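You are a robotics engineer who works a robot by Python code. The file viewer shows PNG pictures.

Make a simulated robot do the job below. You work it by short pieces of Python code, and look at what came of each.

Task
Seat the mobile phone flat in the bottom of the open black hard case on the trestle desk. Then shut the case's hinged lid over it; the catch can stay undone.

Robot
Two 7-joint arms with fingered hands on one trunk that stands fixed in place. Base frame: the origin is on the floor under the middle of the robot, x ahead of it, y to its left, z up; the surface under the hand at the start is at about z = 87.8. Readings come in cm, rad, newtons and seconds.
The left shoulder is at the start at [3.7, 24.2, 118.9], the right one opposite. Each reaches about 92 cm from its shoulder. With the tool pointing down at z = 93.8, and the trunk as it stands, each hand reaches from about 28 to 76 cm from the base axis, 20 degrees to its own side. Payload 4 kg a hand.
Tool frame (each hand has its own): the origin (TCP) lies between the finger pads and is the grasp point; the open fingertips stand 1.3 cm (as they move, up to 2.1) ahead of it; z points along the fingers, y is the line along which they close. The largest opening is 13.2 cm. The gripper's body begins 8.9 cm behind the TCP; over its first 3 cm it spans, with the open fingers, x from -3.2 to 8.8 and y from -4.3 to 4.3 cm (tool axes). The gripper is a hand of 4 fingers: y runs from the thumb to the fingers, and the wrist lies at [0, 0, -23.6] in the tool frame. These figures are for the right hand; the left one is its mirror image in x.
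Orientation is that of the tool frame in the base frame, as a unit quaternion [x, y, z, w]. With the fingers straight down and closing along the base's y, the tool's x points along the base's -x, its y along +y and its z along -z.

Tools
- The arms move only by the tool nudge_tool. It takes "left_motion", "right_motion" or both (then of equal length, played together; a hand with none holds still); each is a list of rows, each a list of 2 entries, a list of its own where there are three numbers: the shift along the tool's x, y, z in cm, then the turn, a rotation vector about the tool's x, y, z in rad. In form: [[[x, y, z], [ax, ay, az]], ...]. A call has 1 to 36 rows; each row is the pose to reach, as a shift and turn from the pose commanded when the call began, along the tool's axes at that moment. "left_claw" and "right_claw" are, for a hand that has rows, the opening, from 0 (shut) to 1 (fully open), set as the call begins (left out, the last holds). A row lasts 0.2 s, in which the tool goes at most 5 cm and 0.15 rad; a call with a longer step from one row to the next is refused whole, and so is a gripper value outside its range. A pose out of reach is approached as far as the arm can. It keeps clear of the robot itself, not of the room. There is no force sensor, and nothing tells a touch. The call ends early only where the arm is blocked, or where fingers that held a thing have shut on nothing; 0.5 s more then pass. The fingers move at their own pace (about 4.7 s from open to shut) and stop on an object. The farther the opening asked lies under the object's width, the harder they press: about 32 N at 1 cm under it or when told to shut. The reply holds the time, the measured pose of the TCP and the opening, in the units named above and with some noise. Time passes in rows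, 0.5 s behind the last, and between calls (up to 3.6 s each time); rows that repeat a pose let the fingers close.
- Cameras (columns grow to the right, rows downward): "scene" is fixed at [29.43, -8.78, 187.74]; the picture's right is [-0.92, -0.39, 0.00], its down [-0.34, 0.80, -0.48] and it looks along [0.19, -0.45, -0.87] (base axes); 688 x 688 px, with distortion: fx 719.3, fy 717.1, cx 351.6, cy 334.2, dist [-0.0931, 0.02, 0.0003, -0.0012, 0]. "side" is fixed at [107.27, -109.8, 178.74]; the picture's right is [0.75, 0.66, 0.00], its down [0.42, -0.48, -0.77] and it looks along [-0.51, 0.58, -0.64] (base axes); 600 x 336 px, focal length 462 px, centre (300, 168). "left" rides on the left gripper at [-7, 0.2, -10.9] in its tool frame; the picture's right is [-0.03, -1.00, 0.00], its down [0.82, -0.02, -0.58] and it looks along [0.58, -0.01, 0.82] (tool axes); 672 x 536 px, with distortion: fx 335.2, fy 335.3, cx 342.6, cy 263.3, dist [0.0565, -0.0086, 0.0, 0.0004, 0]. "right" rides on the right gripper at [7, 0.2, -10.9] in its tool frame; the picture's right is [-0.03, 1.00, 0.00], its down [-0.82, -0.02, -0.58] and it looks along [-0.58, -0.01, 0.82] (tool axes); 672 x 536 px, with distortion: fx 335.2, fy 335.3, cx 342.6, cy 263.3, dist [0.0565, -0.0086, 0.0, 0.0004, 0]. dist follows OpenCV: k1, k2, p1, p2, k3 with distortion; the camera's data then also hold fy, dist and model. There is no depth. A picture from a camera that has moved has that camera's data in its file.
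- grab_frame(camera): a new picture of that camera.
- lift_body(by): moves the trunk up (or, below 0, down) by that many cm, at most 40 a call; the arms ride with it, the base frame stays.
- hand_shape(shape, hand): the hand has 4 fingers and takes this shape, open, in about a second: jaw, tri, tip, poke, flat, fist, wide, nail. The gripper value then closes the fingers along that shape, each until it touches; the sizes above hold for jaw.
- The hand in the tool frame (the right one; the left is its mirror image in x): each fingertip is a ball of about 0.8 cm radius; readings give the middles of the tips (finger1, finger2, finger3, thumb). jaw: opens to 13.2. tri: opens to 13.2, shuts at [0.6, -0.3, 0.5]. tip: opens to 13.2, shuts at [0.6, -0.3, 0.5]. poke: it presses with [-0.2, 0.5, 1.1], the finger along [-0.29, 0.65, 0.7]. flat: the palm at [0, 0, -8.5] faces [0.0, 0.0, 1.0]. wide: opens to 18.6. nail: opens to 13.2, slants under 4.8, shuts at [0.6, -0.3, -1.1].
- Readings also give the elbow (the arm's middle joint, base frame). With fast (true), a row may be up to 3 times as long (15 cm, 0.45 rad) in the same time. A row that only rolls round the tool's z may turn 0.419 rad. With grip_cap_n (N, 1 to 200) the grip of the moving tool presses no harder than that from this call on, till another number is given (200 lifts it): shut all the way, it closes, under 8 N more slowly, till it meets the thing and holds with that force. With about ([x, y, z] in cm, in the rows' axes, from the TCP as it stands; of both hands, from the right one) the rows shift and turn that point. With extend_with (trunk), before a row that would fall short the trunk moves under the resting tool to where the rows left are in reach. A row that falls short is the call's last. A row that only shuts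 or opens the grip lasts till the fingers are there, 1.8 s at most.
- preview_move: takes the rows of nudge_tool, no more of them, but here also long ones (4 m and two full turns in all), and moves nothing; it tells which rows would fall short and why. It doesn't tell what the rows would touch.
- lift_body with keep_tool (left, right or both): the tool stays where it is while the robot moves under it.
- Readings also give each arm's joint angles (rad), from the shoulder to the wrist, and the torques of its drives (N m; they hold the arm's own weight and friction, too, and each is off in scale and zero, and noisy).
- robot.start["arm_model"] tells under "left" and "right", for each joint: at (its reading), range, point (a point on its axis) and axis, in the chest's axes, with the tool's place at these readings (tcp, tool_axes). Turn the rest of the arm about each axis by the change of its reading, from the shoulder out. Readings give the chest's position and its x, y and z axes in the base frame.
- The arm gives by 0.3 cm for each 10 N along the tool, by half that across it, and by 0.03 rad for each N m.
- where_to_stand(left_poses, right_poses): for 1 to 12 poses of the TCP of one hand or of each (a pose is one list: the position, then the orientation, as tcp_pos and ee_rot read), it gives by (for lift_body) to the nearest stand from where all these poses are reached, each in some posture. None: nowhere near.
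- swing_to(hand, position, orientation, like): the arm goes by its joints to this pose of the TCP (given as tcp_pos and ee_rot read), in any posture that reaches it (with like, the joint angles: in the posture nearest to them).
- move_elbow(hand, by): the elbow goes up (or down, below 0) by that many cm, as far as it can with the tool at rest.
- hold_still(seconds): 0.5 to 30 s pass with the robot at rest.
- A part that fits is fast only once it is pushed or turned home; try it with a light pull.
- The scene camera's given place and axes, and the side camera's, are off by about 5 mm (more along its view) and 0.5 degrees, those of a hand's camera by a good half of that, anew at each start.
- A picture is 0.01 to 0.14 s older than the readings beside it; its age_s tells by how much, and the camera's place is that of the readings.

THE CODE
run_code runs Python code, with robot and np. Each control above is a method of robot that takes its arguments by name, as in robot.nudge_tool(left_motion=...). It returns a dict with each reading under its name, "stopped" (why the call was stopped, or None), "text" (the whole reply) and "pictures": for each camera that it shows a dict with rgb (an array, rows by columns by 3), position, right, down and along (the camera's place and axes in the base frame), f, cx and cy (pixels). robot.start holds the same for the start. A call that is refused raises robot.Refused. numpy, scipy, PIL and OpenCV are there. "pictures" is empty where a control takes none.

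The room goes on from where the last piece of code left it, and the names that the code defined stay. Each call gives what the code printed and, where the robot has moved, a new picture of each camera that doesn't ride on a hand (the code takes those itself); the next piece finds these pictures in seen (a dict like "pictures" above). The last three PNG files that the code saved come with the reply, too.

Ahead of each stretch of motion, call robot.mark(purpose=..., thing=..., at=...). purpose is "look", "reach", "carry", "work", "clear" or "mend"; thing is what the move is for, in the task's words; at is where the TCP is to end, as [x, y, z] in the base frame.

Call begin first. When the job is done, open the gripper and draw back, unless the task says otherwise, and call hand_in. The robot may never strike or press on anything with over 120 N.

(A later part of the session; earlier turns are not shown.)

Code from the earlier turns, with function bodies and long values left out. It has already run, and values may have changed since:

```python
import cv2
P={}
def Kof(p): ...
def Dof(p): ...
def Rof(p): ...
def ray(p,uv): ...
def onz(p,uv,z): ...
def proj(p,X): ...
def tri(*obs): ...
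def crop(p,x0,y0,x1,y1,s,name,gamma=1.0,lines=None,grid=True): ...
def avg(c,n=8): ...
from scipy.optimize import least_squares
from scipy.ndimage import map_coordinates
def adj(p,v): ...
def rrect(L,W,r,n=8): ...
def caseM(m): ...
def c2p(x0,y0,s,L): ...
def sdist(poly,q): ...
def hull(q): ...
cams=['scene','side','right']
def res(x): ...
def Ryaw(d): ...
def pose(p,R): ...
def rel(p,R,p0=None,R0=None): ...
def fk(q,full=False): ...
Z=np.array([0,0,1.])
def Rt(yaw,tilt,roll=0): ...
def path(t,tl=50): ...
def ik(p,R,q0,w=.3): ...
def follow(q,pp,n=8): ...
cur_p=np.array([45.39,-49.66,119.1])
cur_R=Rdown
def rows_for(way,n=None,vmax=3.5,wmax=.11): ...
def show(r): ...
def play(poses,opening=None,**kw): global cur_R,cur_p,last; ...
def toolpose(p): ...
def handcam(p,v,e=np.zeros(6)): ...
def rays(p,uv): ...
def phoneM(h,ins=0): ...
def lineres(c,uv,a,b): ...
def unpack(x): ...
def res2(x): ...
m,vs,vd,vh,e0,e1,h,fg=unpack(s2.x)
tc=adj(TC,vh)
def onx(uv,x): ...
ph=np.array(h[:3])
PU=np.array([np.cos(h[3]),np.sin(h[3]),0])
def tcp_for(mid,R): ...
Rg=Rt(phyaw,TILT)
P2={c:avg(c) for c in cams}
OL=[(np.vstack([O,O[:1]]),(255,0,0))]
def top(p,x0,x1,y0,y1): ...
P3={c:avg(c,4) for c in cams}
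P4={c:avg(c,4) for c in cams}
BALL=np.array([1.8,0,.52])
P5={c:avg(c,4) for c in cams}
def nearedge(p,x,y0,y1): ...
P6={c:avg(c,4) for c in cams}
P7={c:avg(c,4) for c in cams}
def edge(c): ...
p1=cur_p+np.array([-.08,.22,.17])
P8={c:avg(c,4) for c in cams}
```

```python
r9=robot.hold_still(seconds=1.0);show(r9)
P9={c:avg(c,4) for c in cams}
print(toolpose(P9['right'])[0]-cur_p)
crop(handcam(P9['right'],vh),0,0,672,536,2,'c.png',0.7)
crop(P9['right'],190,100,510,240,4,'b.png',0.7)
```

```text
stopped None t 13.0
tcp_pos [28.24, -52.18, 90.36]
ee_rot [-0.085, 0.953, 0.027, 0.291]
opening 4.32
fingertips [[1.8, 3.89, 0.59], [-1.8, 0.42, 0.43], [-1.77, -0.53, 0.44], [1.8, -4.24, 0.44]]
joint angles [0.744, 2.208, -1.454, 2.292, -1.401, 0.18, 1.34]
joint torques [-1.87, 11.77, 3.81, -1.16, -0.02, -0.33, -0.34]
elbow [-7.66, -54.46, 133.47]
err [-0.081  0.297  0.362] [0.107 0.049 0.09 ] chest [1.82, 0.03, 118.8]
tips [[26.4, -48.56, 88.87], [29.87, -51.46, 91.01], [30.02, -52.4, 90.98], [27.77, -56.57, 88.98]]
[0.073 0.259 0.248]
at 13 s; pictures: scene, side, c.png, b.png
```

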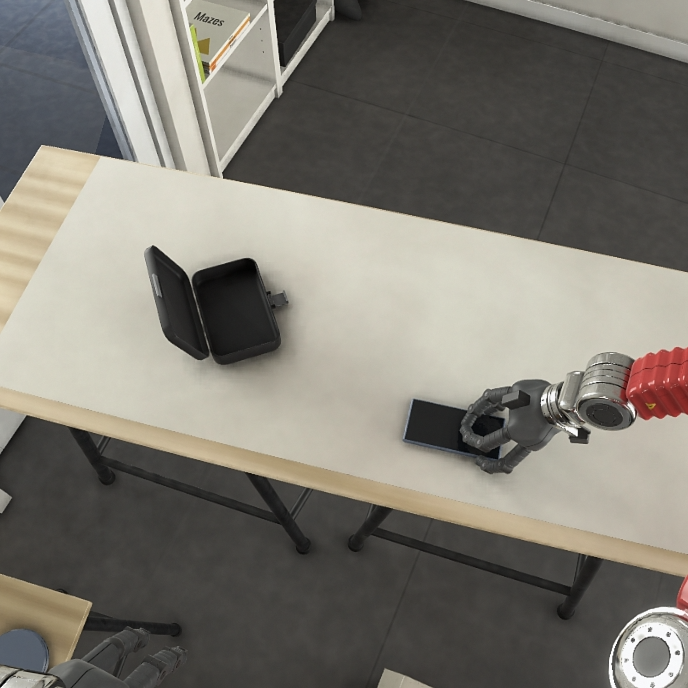

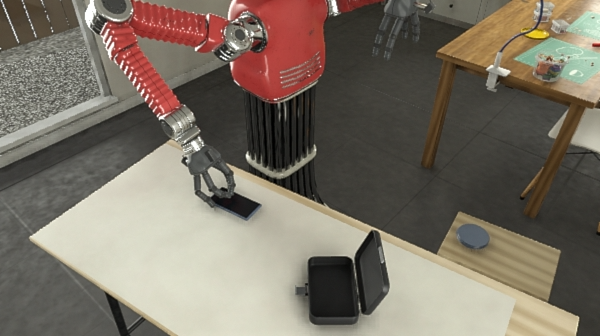

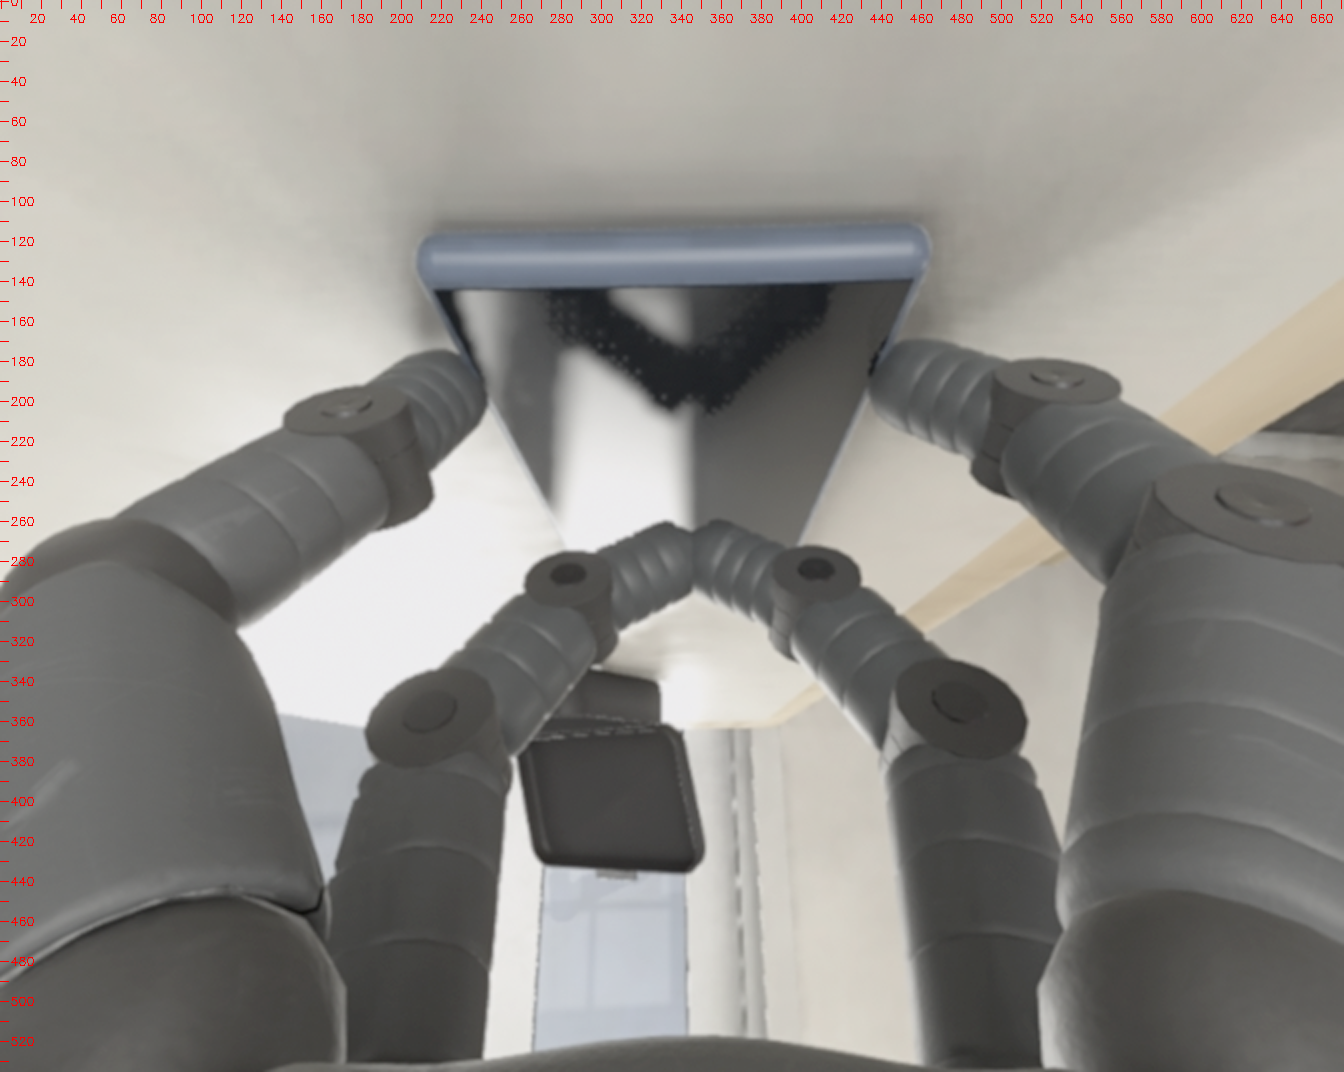

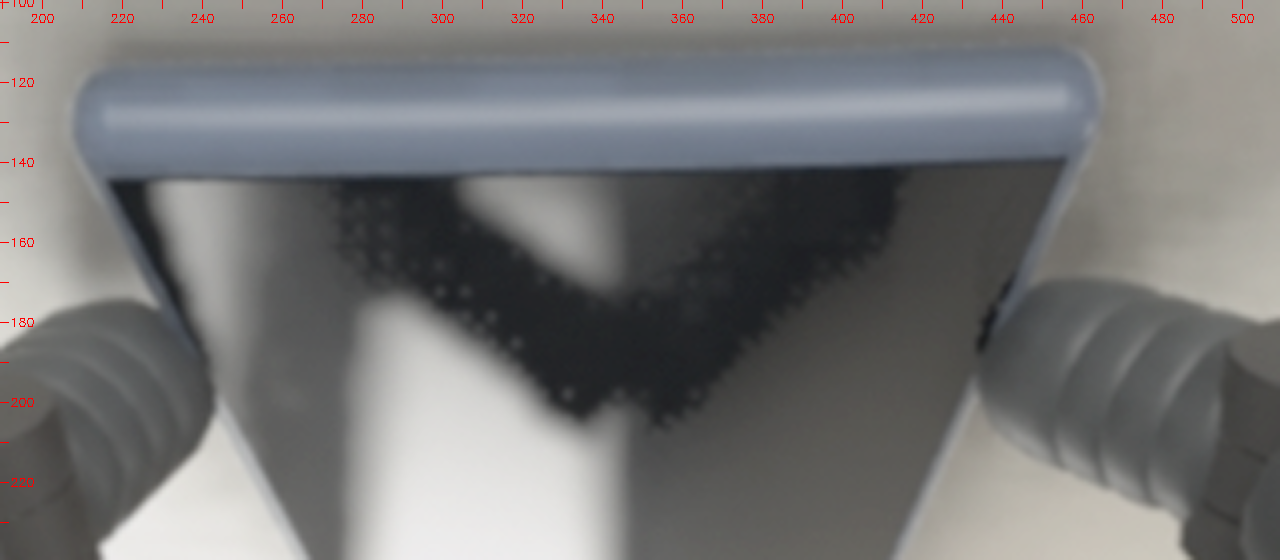

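```python
r10=play([(cur_p+Z*d,cur_R) for d in [.25,.55,.9]])
P10={c:avg(c,4) for c in cams}
print(toolpose(P10['right'])[0]-cur_p)
crop(handcam(P10['right'],vh),0,0,672,536,2,'c.png',0.7)
crop(P10['right'],190,100,510,240,4,'b.png',0.7)
crop(adj(P10['side'],vd),160,110,290,230,8,'a.png',0.7,OL)
```

```text
stopped None t 14.0
tcp_pos [28.28, -52.34, 91.03]
ee_rot [-0.084, 0.953, 0.027, 0.291]
opening 3.5
fingertips [[1.78, 3.06, 0.41], [-1.81, 0.51, 0.67], [-1.78, -0.53, 0.52], [1.83, -3.72, 0.54]]
joint angles [0.764, 2.222, -1.445, 2.295, -1.372, 0.209, 1.319]
joint torques [-0.78, 11.93, 5.67, -0.8, 0.09, -0.94, -0.29]
elbow [-8.16, -54.03, 133.37]
err [-0.041  0.137  0.132] [ 0.14   0.052 -0.019] chest [1.81, 0.02, 118.8]
tips [[26.51, -49.54, 89.7], [30.04, -51.51, 91.49], [30.11, -52.55, 91.59], [27.74, -56.21, 89.55]]
[-0.056  0.277 -0.011]
at 14 s; pictures: scene, side, c.png, b.png, a.png
```

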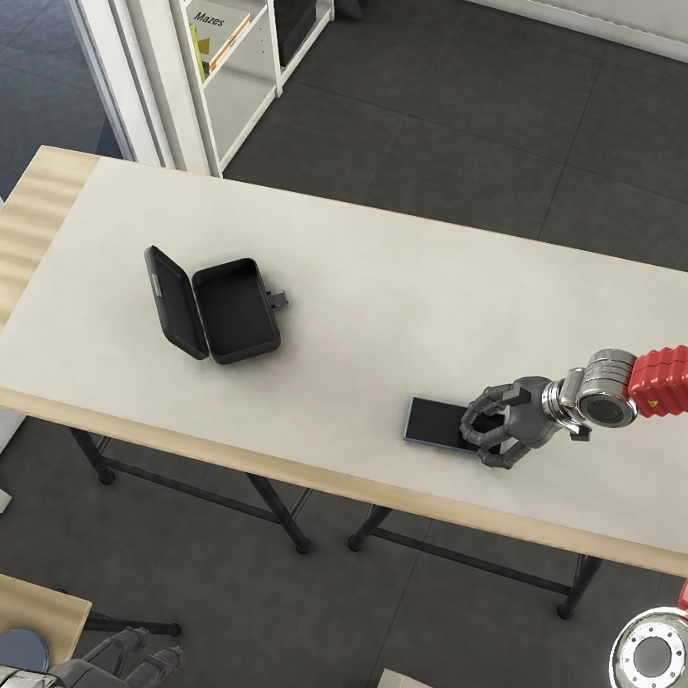

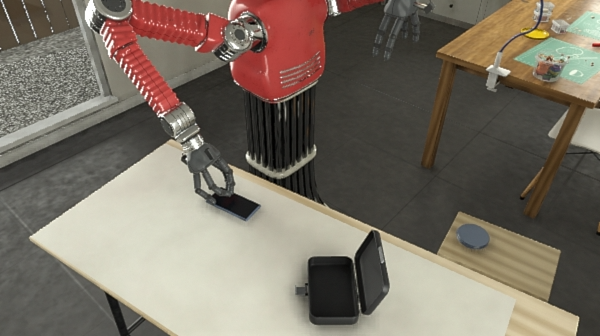

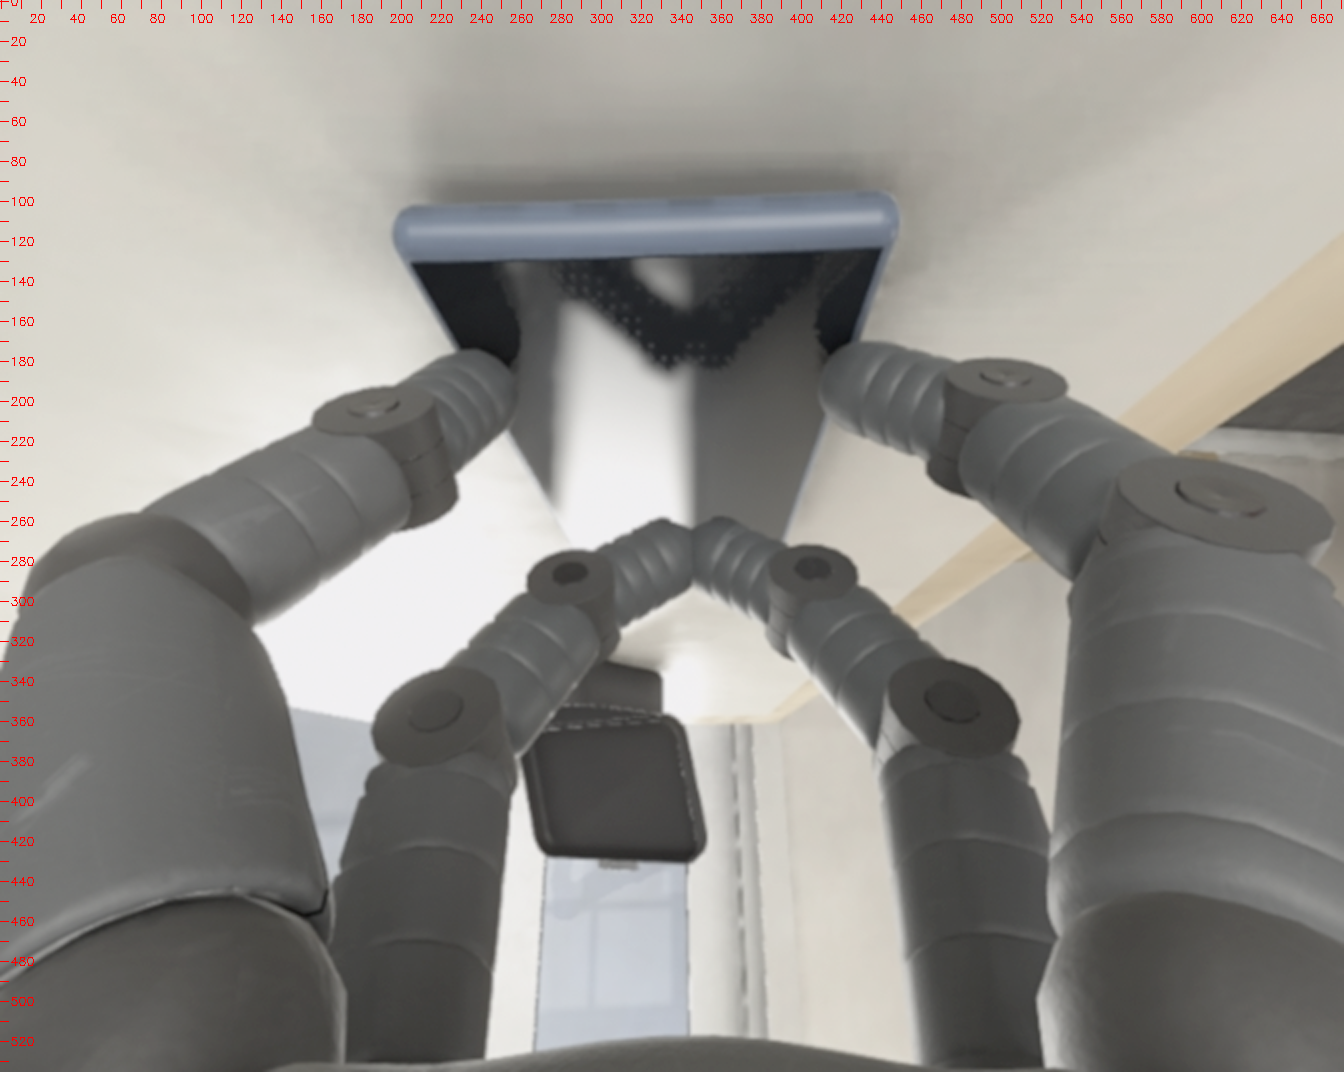

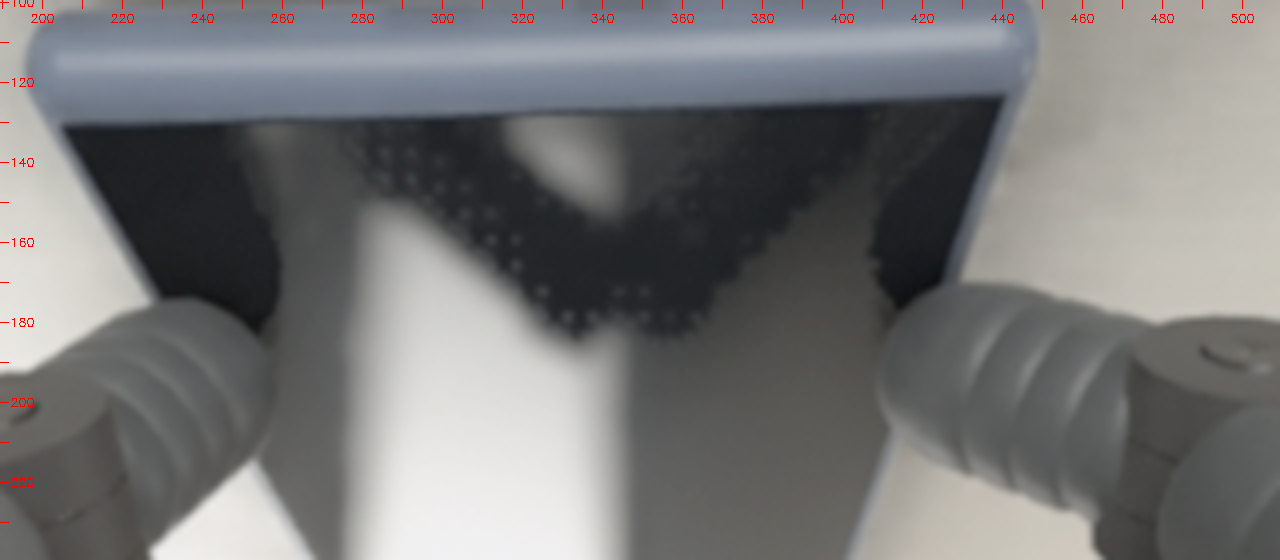

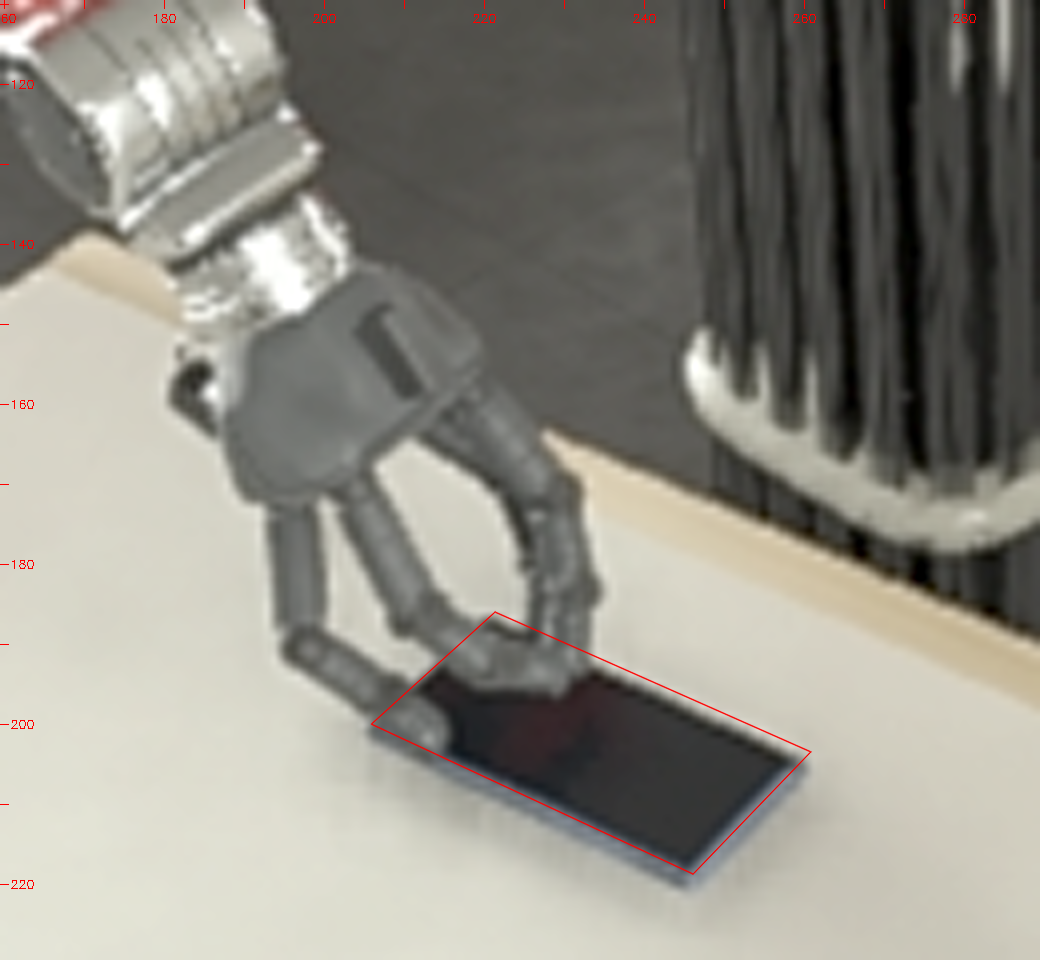

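```python
def corner_sub(p,uv):
    return uv
obs={'P2':(P2,(218.3,144.6),(461,136.6)),'P3':(P3,(226,141.3),(468,135)),'P5':(P5,(210.3,148.7),(451.3,139.2)),'P7':(P7,(220.7,148.5),(459.5,141.8)),'P8':(P8,(215.5,147),(454.5,140.2)),'P9':(P9,(216.3,144.5),(456.7,138.6)),'P10':(P10,(205,131),(440.5,123.3)),'P4':(P4,(223.8,101.8),(448.6,94.2))}
for k,(p,a,b) in obs.items():
    d=Rg.apply(rays(tc,[a,b]));d=d/-d[:,2:3];hh=6.58/np.linalg.norm(d[0]-d[1])
    cam=Rg.apply(tc['position']-BALL)
    mid=cam+hh*d.mean(0);print(k,'ball above top',round(-mid[2],2),'near end',round(mid@PU,2),'top z',round(toolpose(p['right'])[0][2]+Rg.apply(BALL)[2]+mid[2],2))
crop(P10['scene'],390,375,540,485,7,'a.png',0.7)
crop(P9['scene'],390,375,540,485,7,'b.png',0.7)
```

```text
P2 ball above top 0.13 near end -2.58 top z 88.6
P3 ball above top 0.21 near end -2.57 top z 88.52
P5 ball above top 0.09 near end -2.51 top z 88.61
P7 ball above top 0.12 near end -2.42 top z 88.59
P8 ball above top 0.15 near end -2.44 top z 88.61
P9 ball above top 0.17 near end -2.5 top z 88.64
P10 ball above top 0.68 near end -2.49 top z 88.77
P4 ball above top 1.82 near end -2.39 top z 88.72
at 14 s; pictures: a.png, b.png
```

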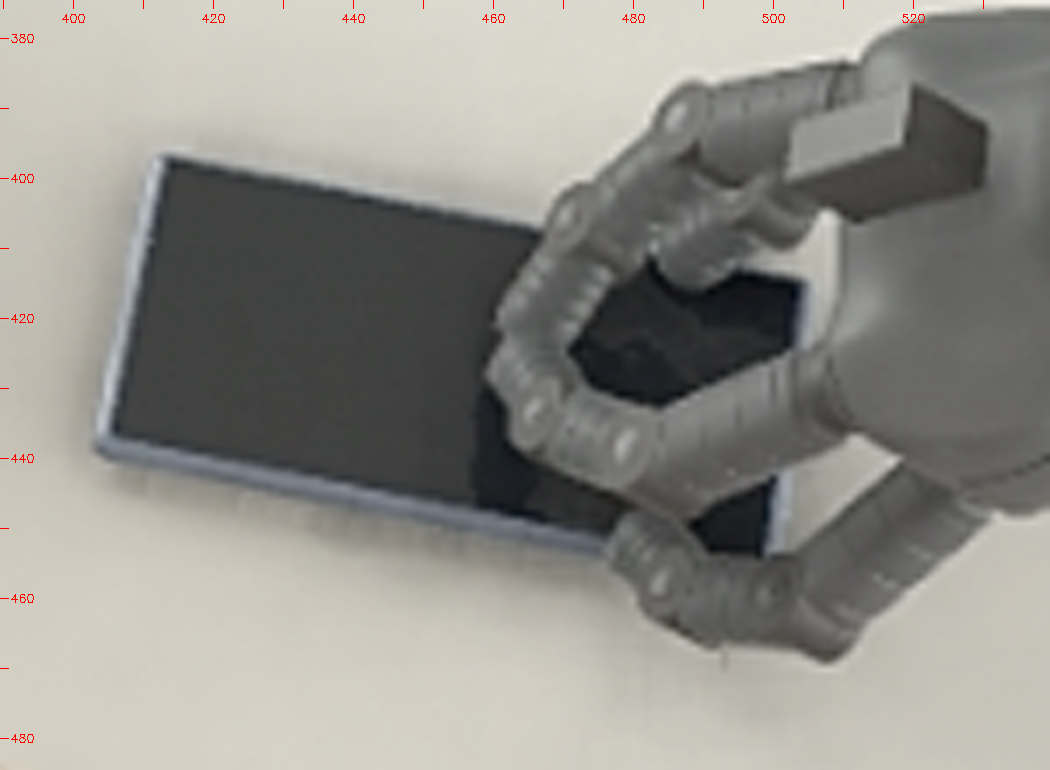

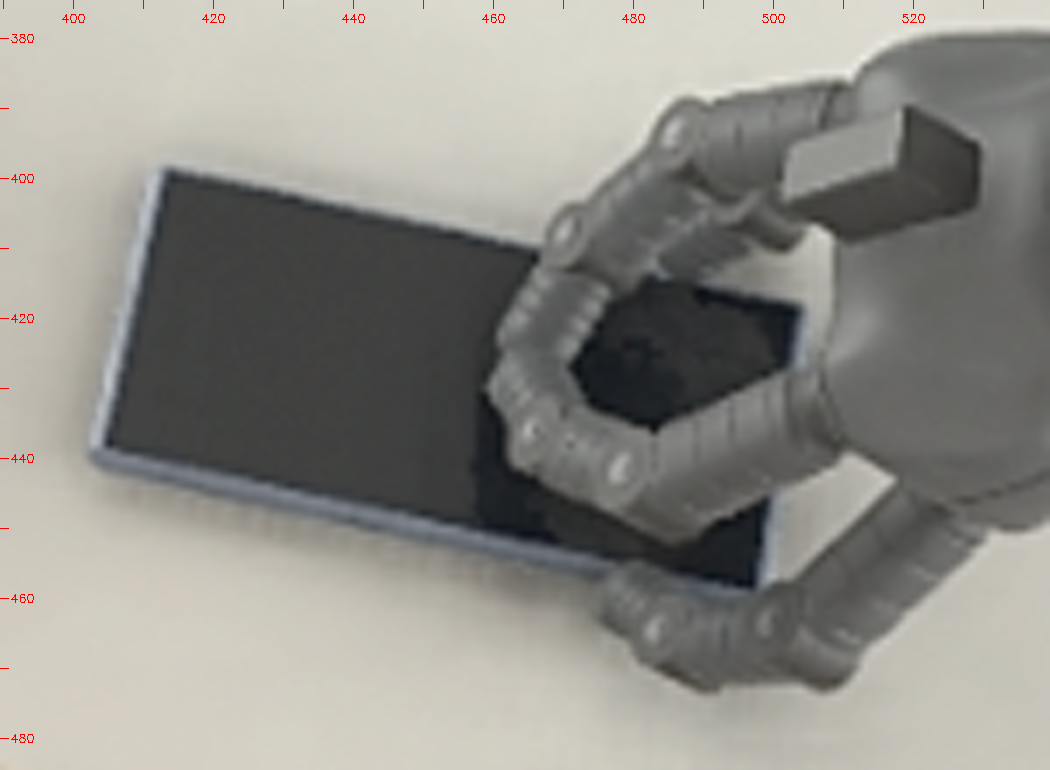

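```python
r11=robot.hold_still(seconds=.5);show(r11)
P11={c:avg(c,4) for c in cams}
print([P10[c]['age_s'] for c in cams],toolpose(P11['right'])[0]-cur_p)
crop(P11['right'],170,70,510,240,4,'b.png',0.7)
crop(P10['right'],170,70,510,240,4,'c.png',0.7)
crop(P11['scene'],390,375,540,485,7,'a.png',0.7)
```

```text
stopped None t 14.5
tcp_pos [28.29, -52.35, 91.01]
ee_rot [-0.085, 0.953, 0.027, 0.291]
opening 3.5
fingertips [[1.78, 3.06, 0.41], [-1.81, 0.51, 0.67], [-1.78, -0.53, 0.59], [1.83, -3.72, 0.54]]
joint angles [0.764, 2.222, -1.445, 2.297, -1.372, 0.208, 1.318]
joint torques [0.23, 11.39, 4.9, -0.86, 0.21, -0.96, -0.38]
elbow [-8.16, -54.03, 133.37]
err [-0.031  0.127  0.112] [0.107 0.049 0.09 ] chest [1.79, -0.05, 118.93]
tips [[26.52, -49.56, 89.68], [30.05, -51.52, 91.47], [30.16, -52.55, 91.51], [27.75, -56.22, 89.53]]
[0.024, 0.041, 0.037] [-0.045  0.274 -0.026]
at 14 s; pictures: scene, side, b.png, c.png, a.png
```

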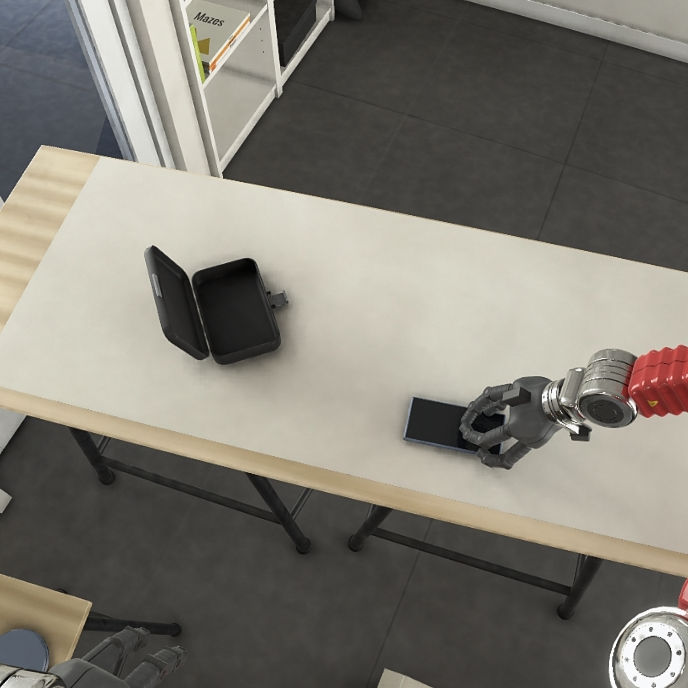

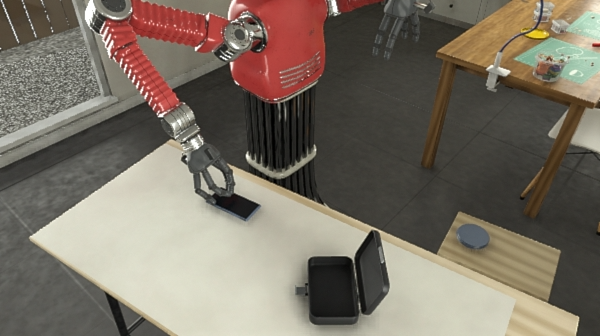

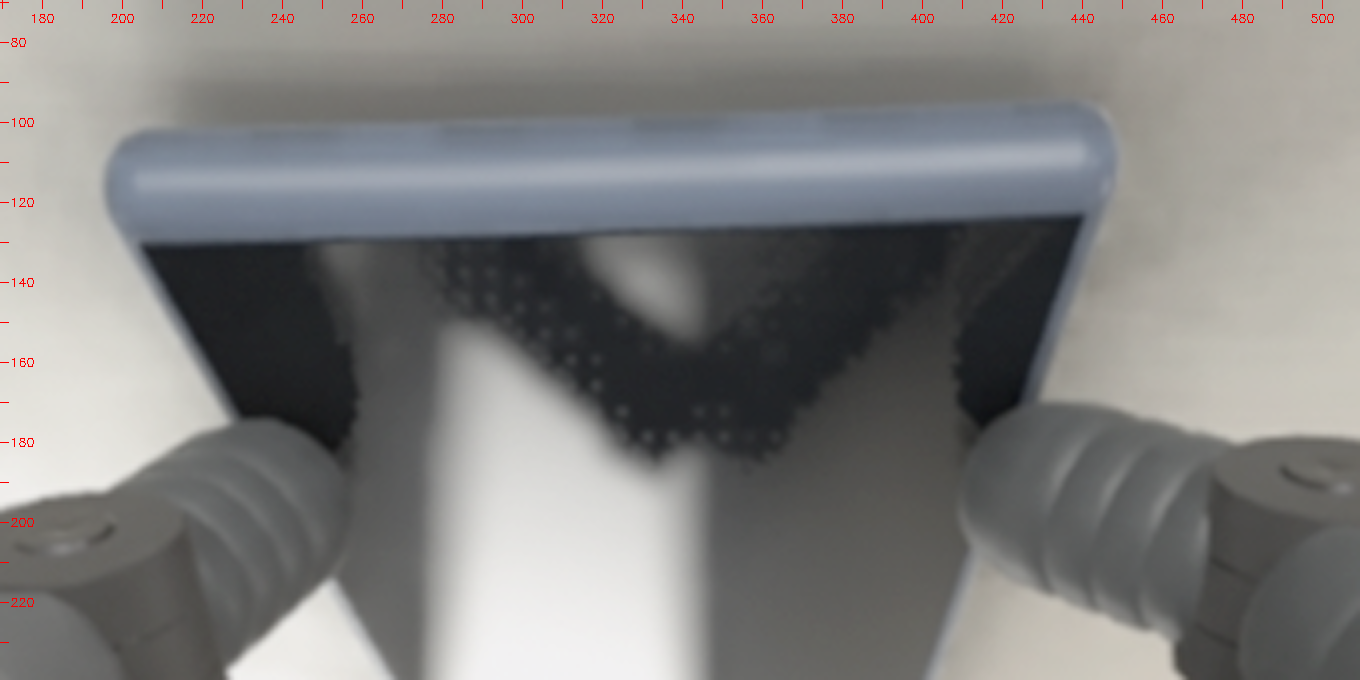

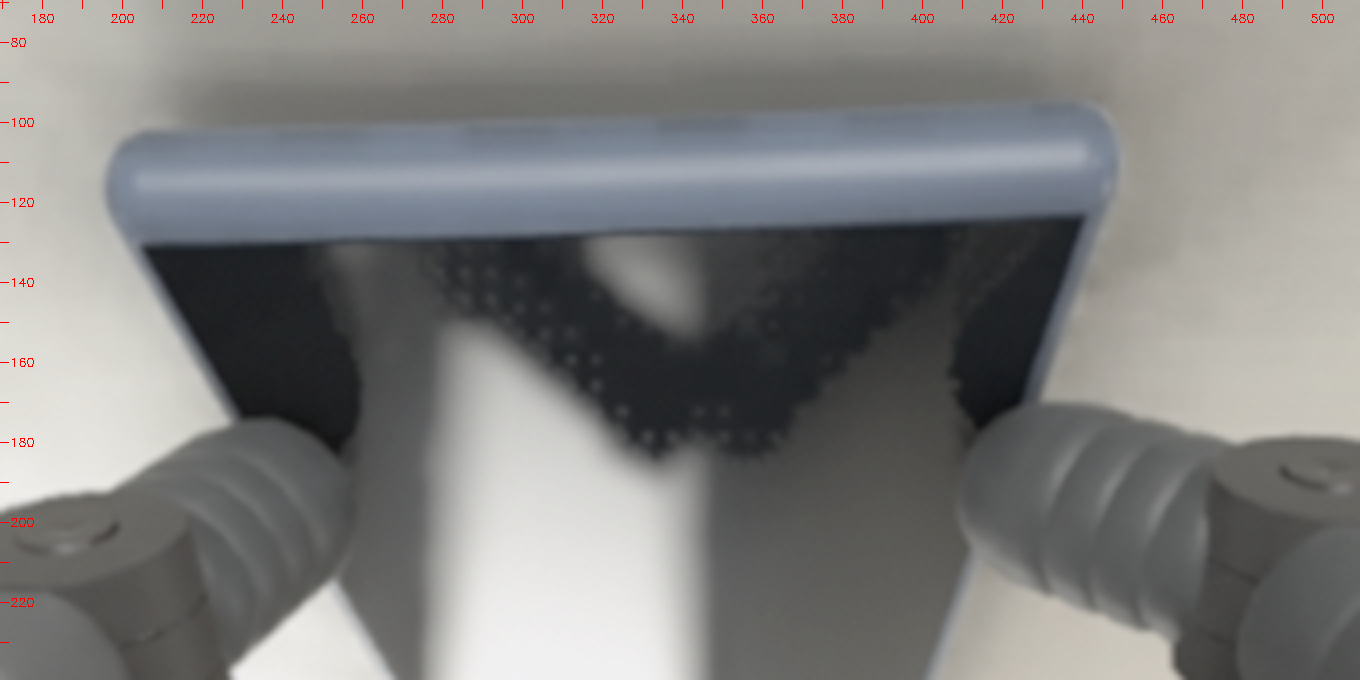

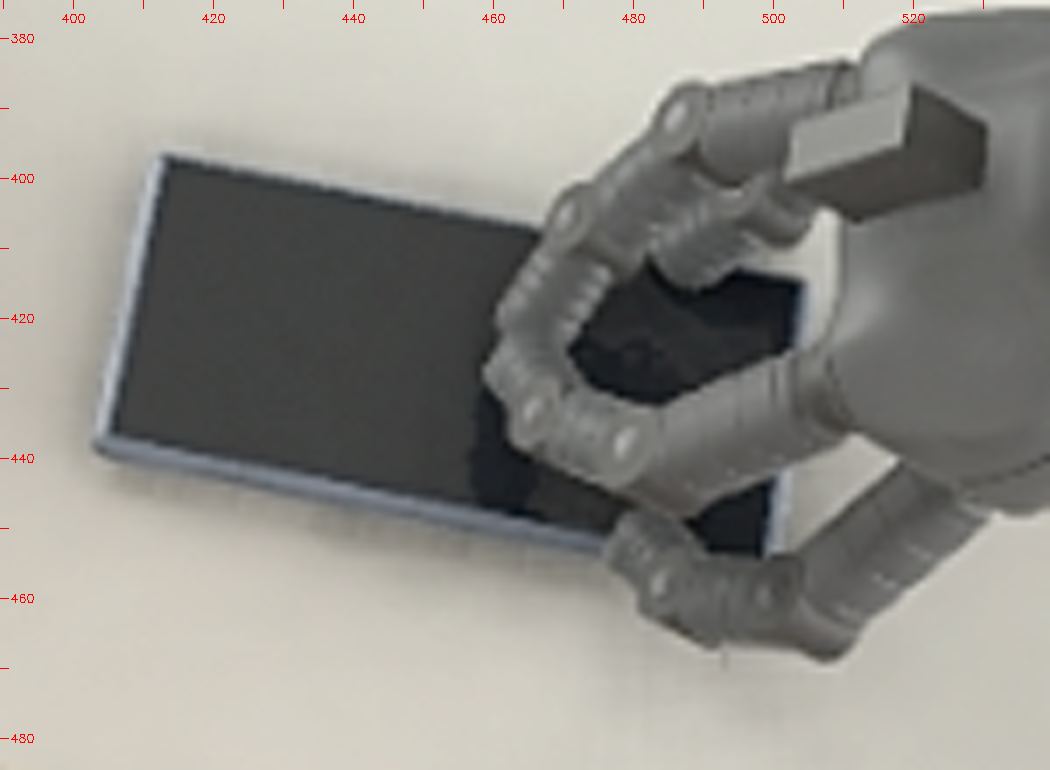

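```python
crop(P9['side'],195,175,275,230,12,'a.png',0.7)
crop(P11['side'],195,175,275,230,12,'b.png',0.7)
def shift(a,b,x0,y0,x1,y1,g=(0,0)):
    A=cv2.GaussianBlur(a['frgb'].mean(2),(0,0),.6);B=cv2.GaussianBlur(b['frgb'].mean(2),(0,0),.6);yy,xx=np.mgrid[y0:y1,x0:x1]
    s=least_squares(lambda v:(map_coordinates(B,[yy+v[1],xx+v[0]],order=3)*v[2]-A[y0:y1,x0:x1]).ravel(),[g[0],g[1],1]);return s.x[:2]
print('B scene',shift(P9['scene'],P11['scene'],498,413,508,422,(0,-3)),'A scene',shift(P9['scene'],P11['scene'],406,393,422,408,(0,-2)))
print('A side',shift(P9['side'],P11['side'],239,212,253,224),'B side',shift(P9['side'],P11['side'],202,200,209,205))
for n,bx,g in [('lid top',(322,415,360,445),(0,-6)),('handle',(198,385,245,424),(0,-3)),('desk edge',(495,240,505,252),(0,-3)),('case bottom',(310,330,338,350),(0,-7))]:
    print(n,shift(P9['right'],P11['right'],*bx,g),shift(P2['right'],P4['right'],*bx,(0,g[1]*2)))
```

```text
B scene [ 0.646 -3.11 ] A scene [ 0.086 -1.916]
A side [-0.631  0.653] B side [2.783 1.069]
lid top [ 0.709 -5.064] [ -0.984 -11.839]
handle [ 2.754 -0.252] [ 0.145 -5.062]
desk edge [-20.505   0.   ] [ -6.405 -25.045]
case bottom [ 0.937 -4.955] [ -0.584 -11.351]
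at 14 s; pictures: a.png, b.png
```

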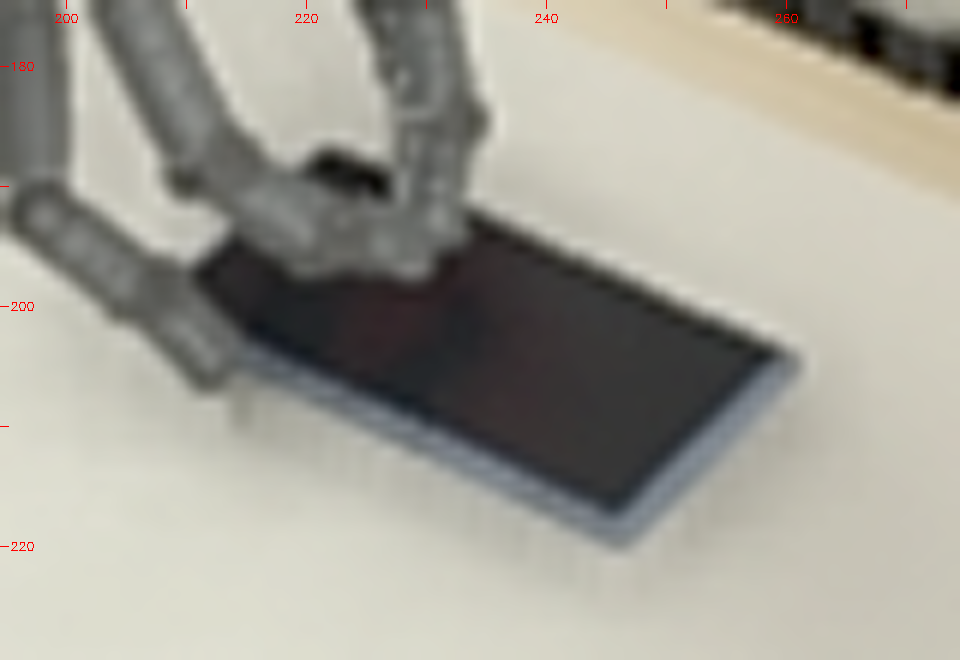

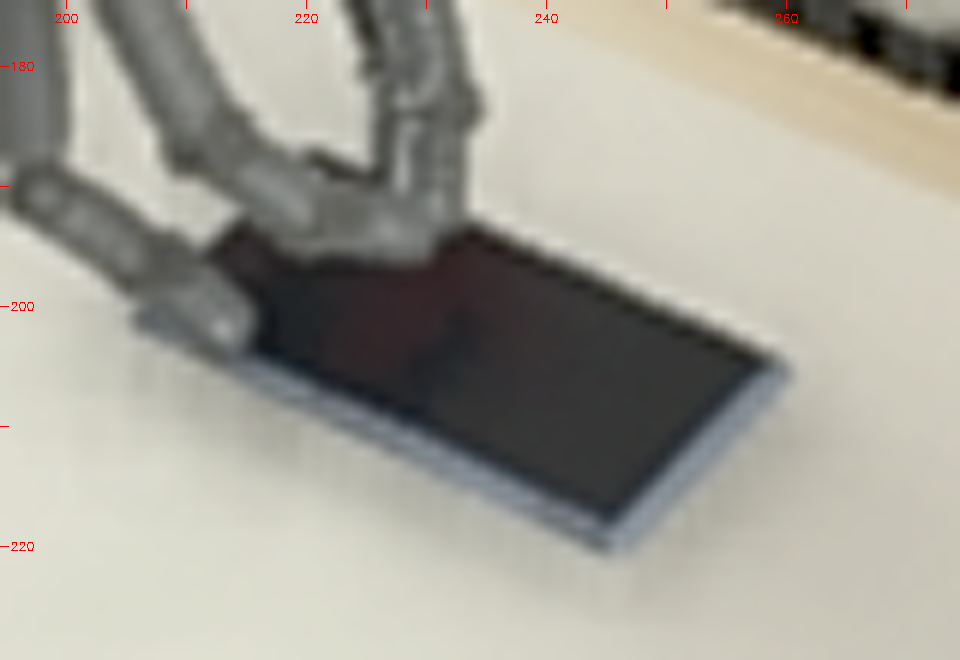

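```python
PV=np.array([-PU[1],PU[0],0]);CS=adj(P['scene'],vs);CD=adj(P['side'],vd)
def prof_shift(a,b,uv,tdir,n=3,half=4):
    A=a['frgb'].mean(2);B=b['frgb'].mean(2);nd=np.array([-tdir[1],tdir[0]])
    tt,ss=np.meshgrid(np.arange(-n,n+.1,.5),np.arange(-half,half+.1,.25));q=uv+tt[...,None]*tdir+ss[...,None]*nd
    a0=map_coordinates(A,[q[...,1],q[...,0]],order=1)
    ds=np.arange(-4,4,.02);e=[]
    for d in ds:
        b0=map_coordinates(B,[q[...,1]+d*nd[1],q[...,0]+d*nd[0]],order=1);e.append(-np.corrcoef(a0.ravel(),b0.ravel())[0,1])
    return ds[np.argmin(e)],nd
for name,Q in [('P4',P4),('P9',P9),('P11',P11)]:
  for u_ in [5.5,3,1,-1]:
    A=[];b=[]
    for cam,k,side in [(CS,'scene',-1),(CS,'scene',1),(CD,'side',-1)]:
        Xp=ph+u_*PU+side*3.3*PV;uv=proj(cam,Xp)[0];td=proj(cam,Xp+.1*PU)[0]-uv;td/=np.linalg.norm(td)
        d,nd=prof_shift(P[k],Q[k],uv,td)
        A.append([(proj(cam,Xp+.1*PV)[0]-uv)@nd*10,(proj(cam,Xp+.1*Z)[0]-uv)@nd*10]);b.append(d)
    print(name,u_,np.linalg.lstsq(np.array(A),np.array(b),rcond=None)[0],np.round(b,2))
```

```text
P4 5.5 [-0.019  0.001] [0.16 0.08 0.06]
P4 3 [-0.041 -0.024] [0.24 0.14 0.18]
P4 1 [-0.033  0.029] [0.34 0.22 0.04]
P4 -1 [ 0.174 -0.247] [ 0.32 -3.8   0.28]
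P9 5.5 [ 0.003 -0.012] [-0.04 -0.06  0.02]
P9 3 [ 0.033 -0.014] [-0.18 -0.3  -0.06]
P9 1 [0.059 0.023] [-0.26 -0.36 -0.22]
P9 -1 [ 0.047 -0.047] [-0.28 -0.56 -0.02]
P11 5.5 [-0.3   -0.009] [1.84 1.84 0.92]
P11 3 [-0.311  0.057] [2.08 2.1  0.8 ]
P11 1 [-0.284  0.139] [2.18 2.1  0.54]
P11 -1 [-0.356  0.108] [2.58 2.44 0.82]
at 14 s; pictures: none, as the robot has not moved
```

```python
print('near L',shift(P10['right'],P11['right'],190,95,240,150),'near R',shift(P10['right'],P11['right'],410,90,455,140),'bg',shift(P10['right'],P11['right'],322,410,360,440))
print('tipL',shift(P10['right'],P11['right'],180,175,225,230),'tipR',shift(P10['right'],P11['right'],440,168,500,230))
crop(P11['right'],205,150,285,230,12,'a.png',0.45)
crop(P11['right'],385,150,465,230,12,'b.png',0.45)
crop(P11['side'],200,188,225,210,36,'c.png',0.7)
print(r11['text'])
```

```text
near L [-0.233 -0.22 ] near R [-0.27  -0.124] bg [-0.143 -0.104]
tipL [-0.86   0.054] tipR [ 0.249 -0.041]
t: 14.5
left_tcp_pos: [47.17, -1.03, 123.04]
left_ee_rot: [-0.001, 1.0, -0.001, -0.001]
left_opening: 13.17
left_shape: jaw
left_fingertips: [[-1.79, 7.42, 0.54], [1.82, 7.41, 0.57], [1.85, -7.43, 0.47], [-1.81, -7.38, 0.5]]
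left_joint angles: [2.002, 0.145, -1.251, 1.323, -1.281, 2.002, -0.269]
left_joint torques: [17.85, 0.45, 7.11, -2.0, 0.04, 0.08, -0.03]
left_elbow: [36.58, 26.68, 132.59]
right_tcp_pos: [28.29, -52.35, 91.01]
right_ee_rot: [-0.085, 0.953, 0.027, 0.291]
right_opening: 3.5
right_shape: jaw
right_fingertips: [[1.78, 3.06, 0.41], [-1.81, 0.51, 0.67], [-1.78, -0.53, 0.59], [1.83, -3.72, 0.54]]
right_joint angles: [0.764, 2.222, -1.445, 2.297, -1.372, 0.208, 1.318]
right_joint torques: [0.23, 11.39, 4.9, -0.86, 0.21, -0.96, -0.38]
right_elbow: [-8.16, -54.03, 133.37]
trunk travel left (down, up): [-41.6, 33.9]
chest position: [1.79, -0.05, 118.93]
chest axes: [[0.9978, 0.0, -0.0662], [0.0, 1.0, 0.0002], [0.0662, -0.0002, 0.9978]]
at 14 s; pictures: a.png, b.png, c.png
```

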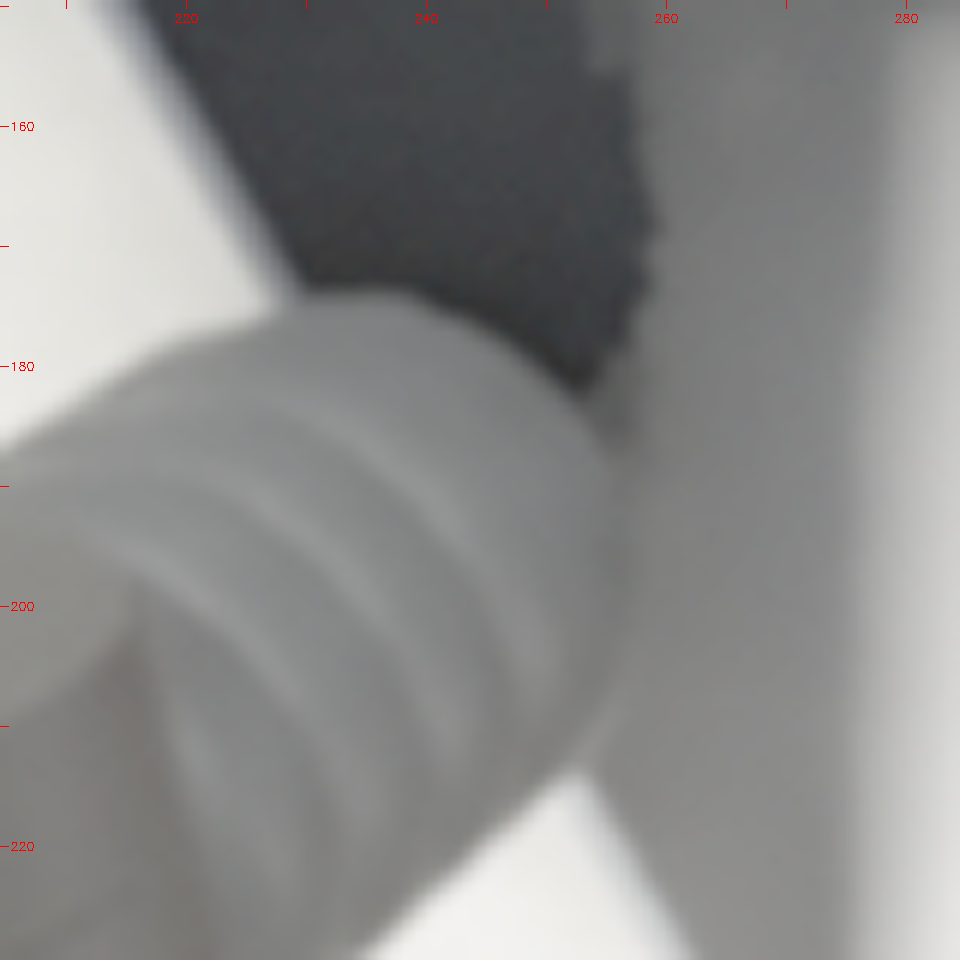

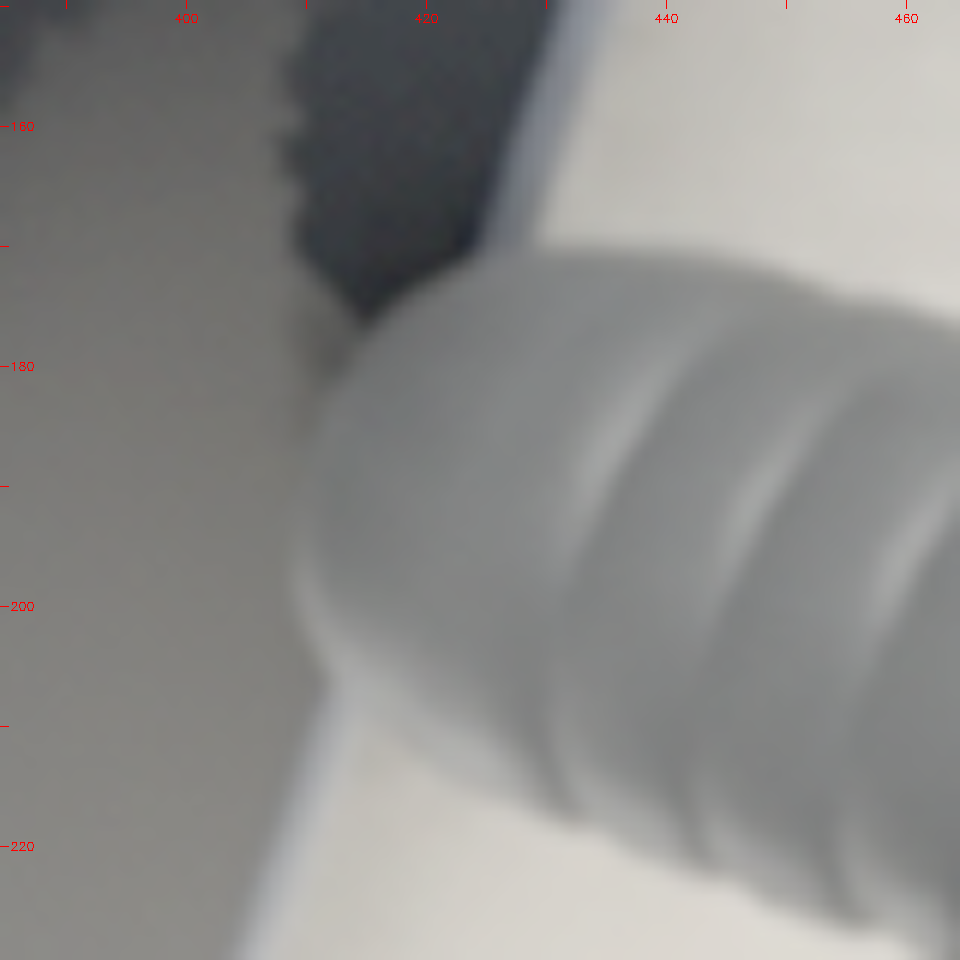

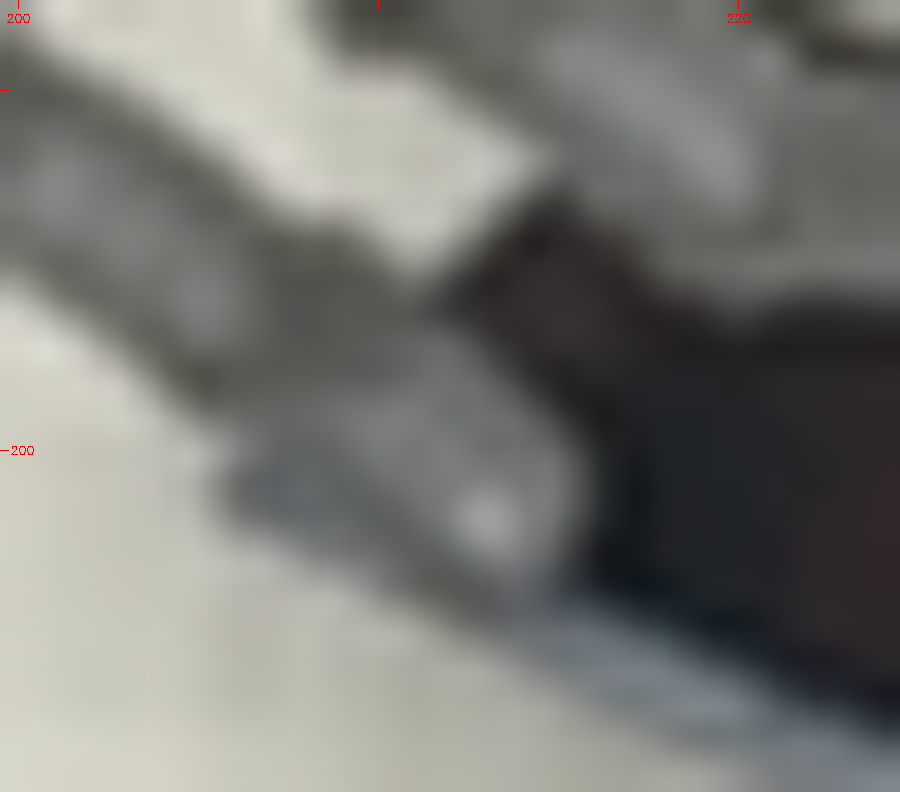

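```python
pg2=cur_p+3.95*PU-.42*PV-.05*Z
robot.mark(purpose='mend',thing='mobile phone',at=[float(v) for v in pg2])
r12=play([(cur_p,cur_R)],opening=6.8)
P12={c:avg(c,4) for c in cams}
crop(P12['right'],170,70,510,340,4,'c.png',0.7)
```

```text
stopped None t 15.4
tcp_pos [28.29, -52.34, 91.05]
ee_rot [-0.085, 0.953, 0.026, 0.291]
opening 6.68
fingertips [[1.77, 4.16, 0.58], [-1.79, 4.14, 0.55], [-1.73, -4.15, 0.61], [1.85, -4.15, 0.65]]
joint angles [0.764, 2.224, -1.445, 2.297, -1.372, 0.209, 1.318]
joint torques [-1.45, 11.75, 4.95, -1.06, 0.15, -0.74, -0.35]
elbow [-8.16, -54.03, 133.37]
err [-0.031  0.137  0.152] [-0.002  0.04   0.057] chest [1.78, -0.04, 118.93]
tips [[26.43, -48.45, 89.58], [29.32, -47.95, 91.59], [30.77, -56.11, 91.51], [27.87, -56.63, 89.48]]
at 15 s; pictures: scene, side, c.png
```

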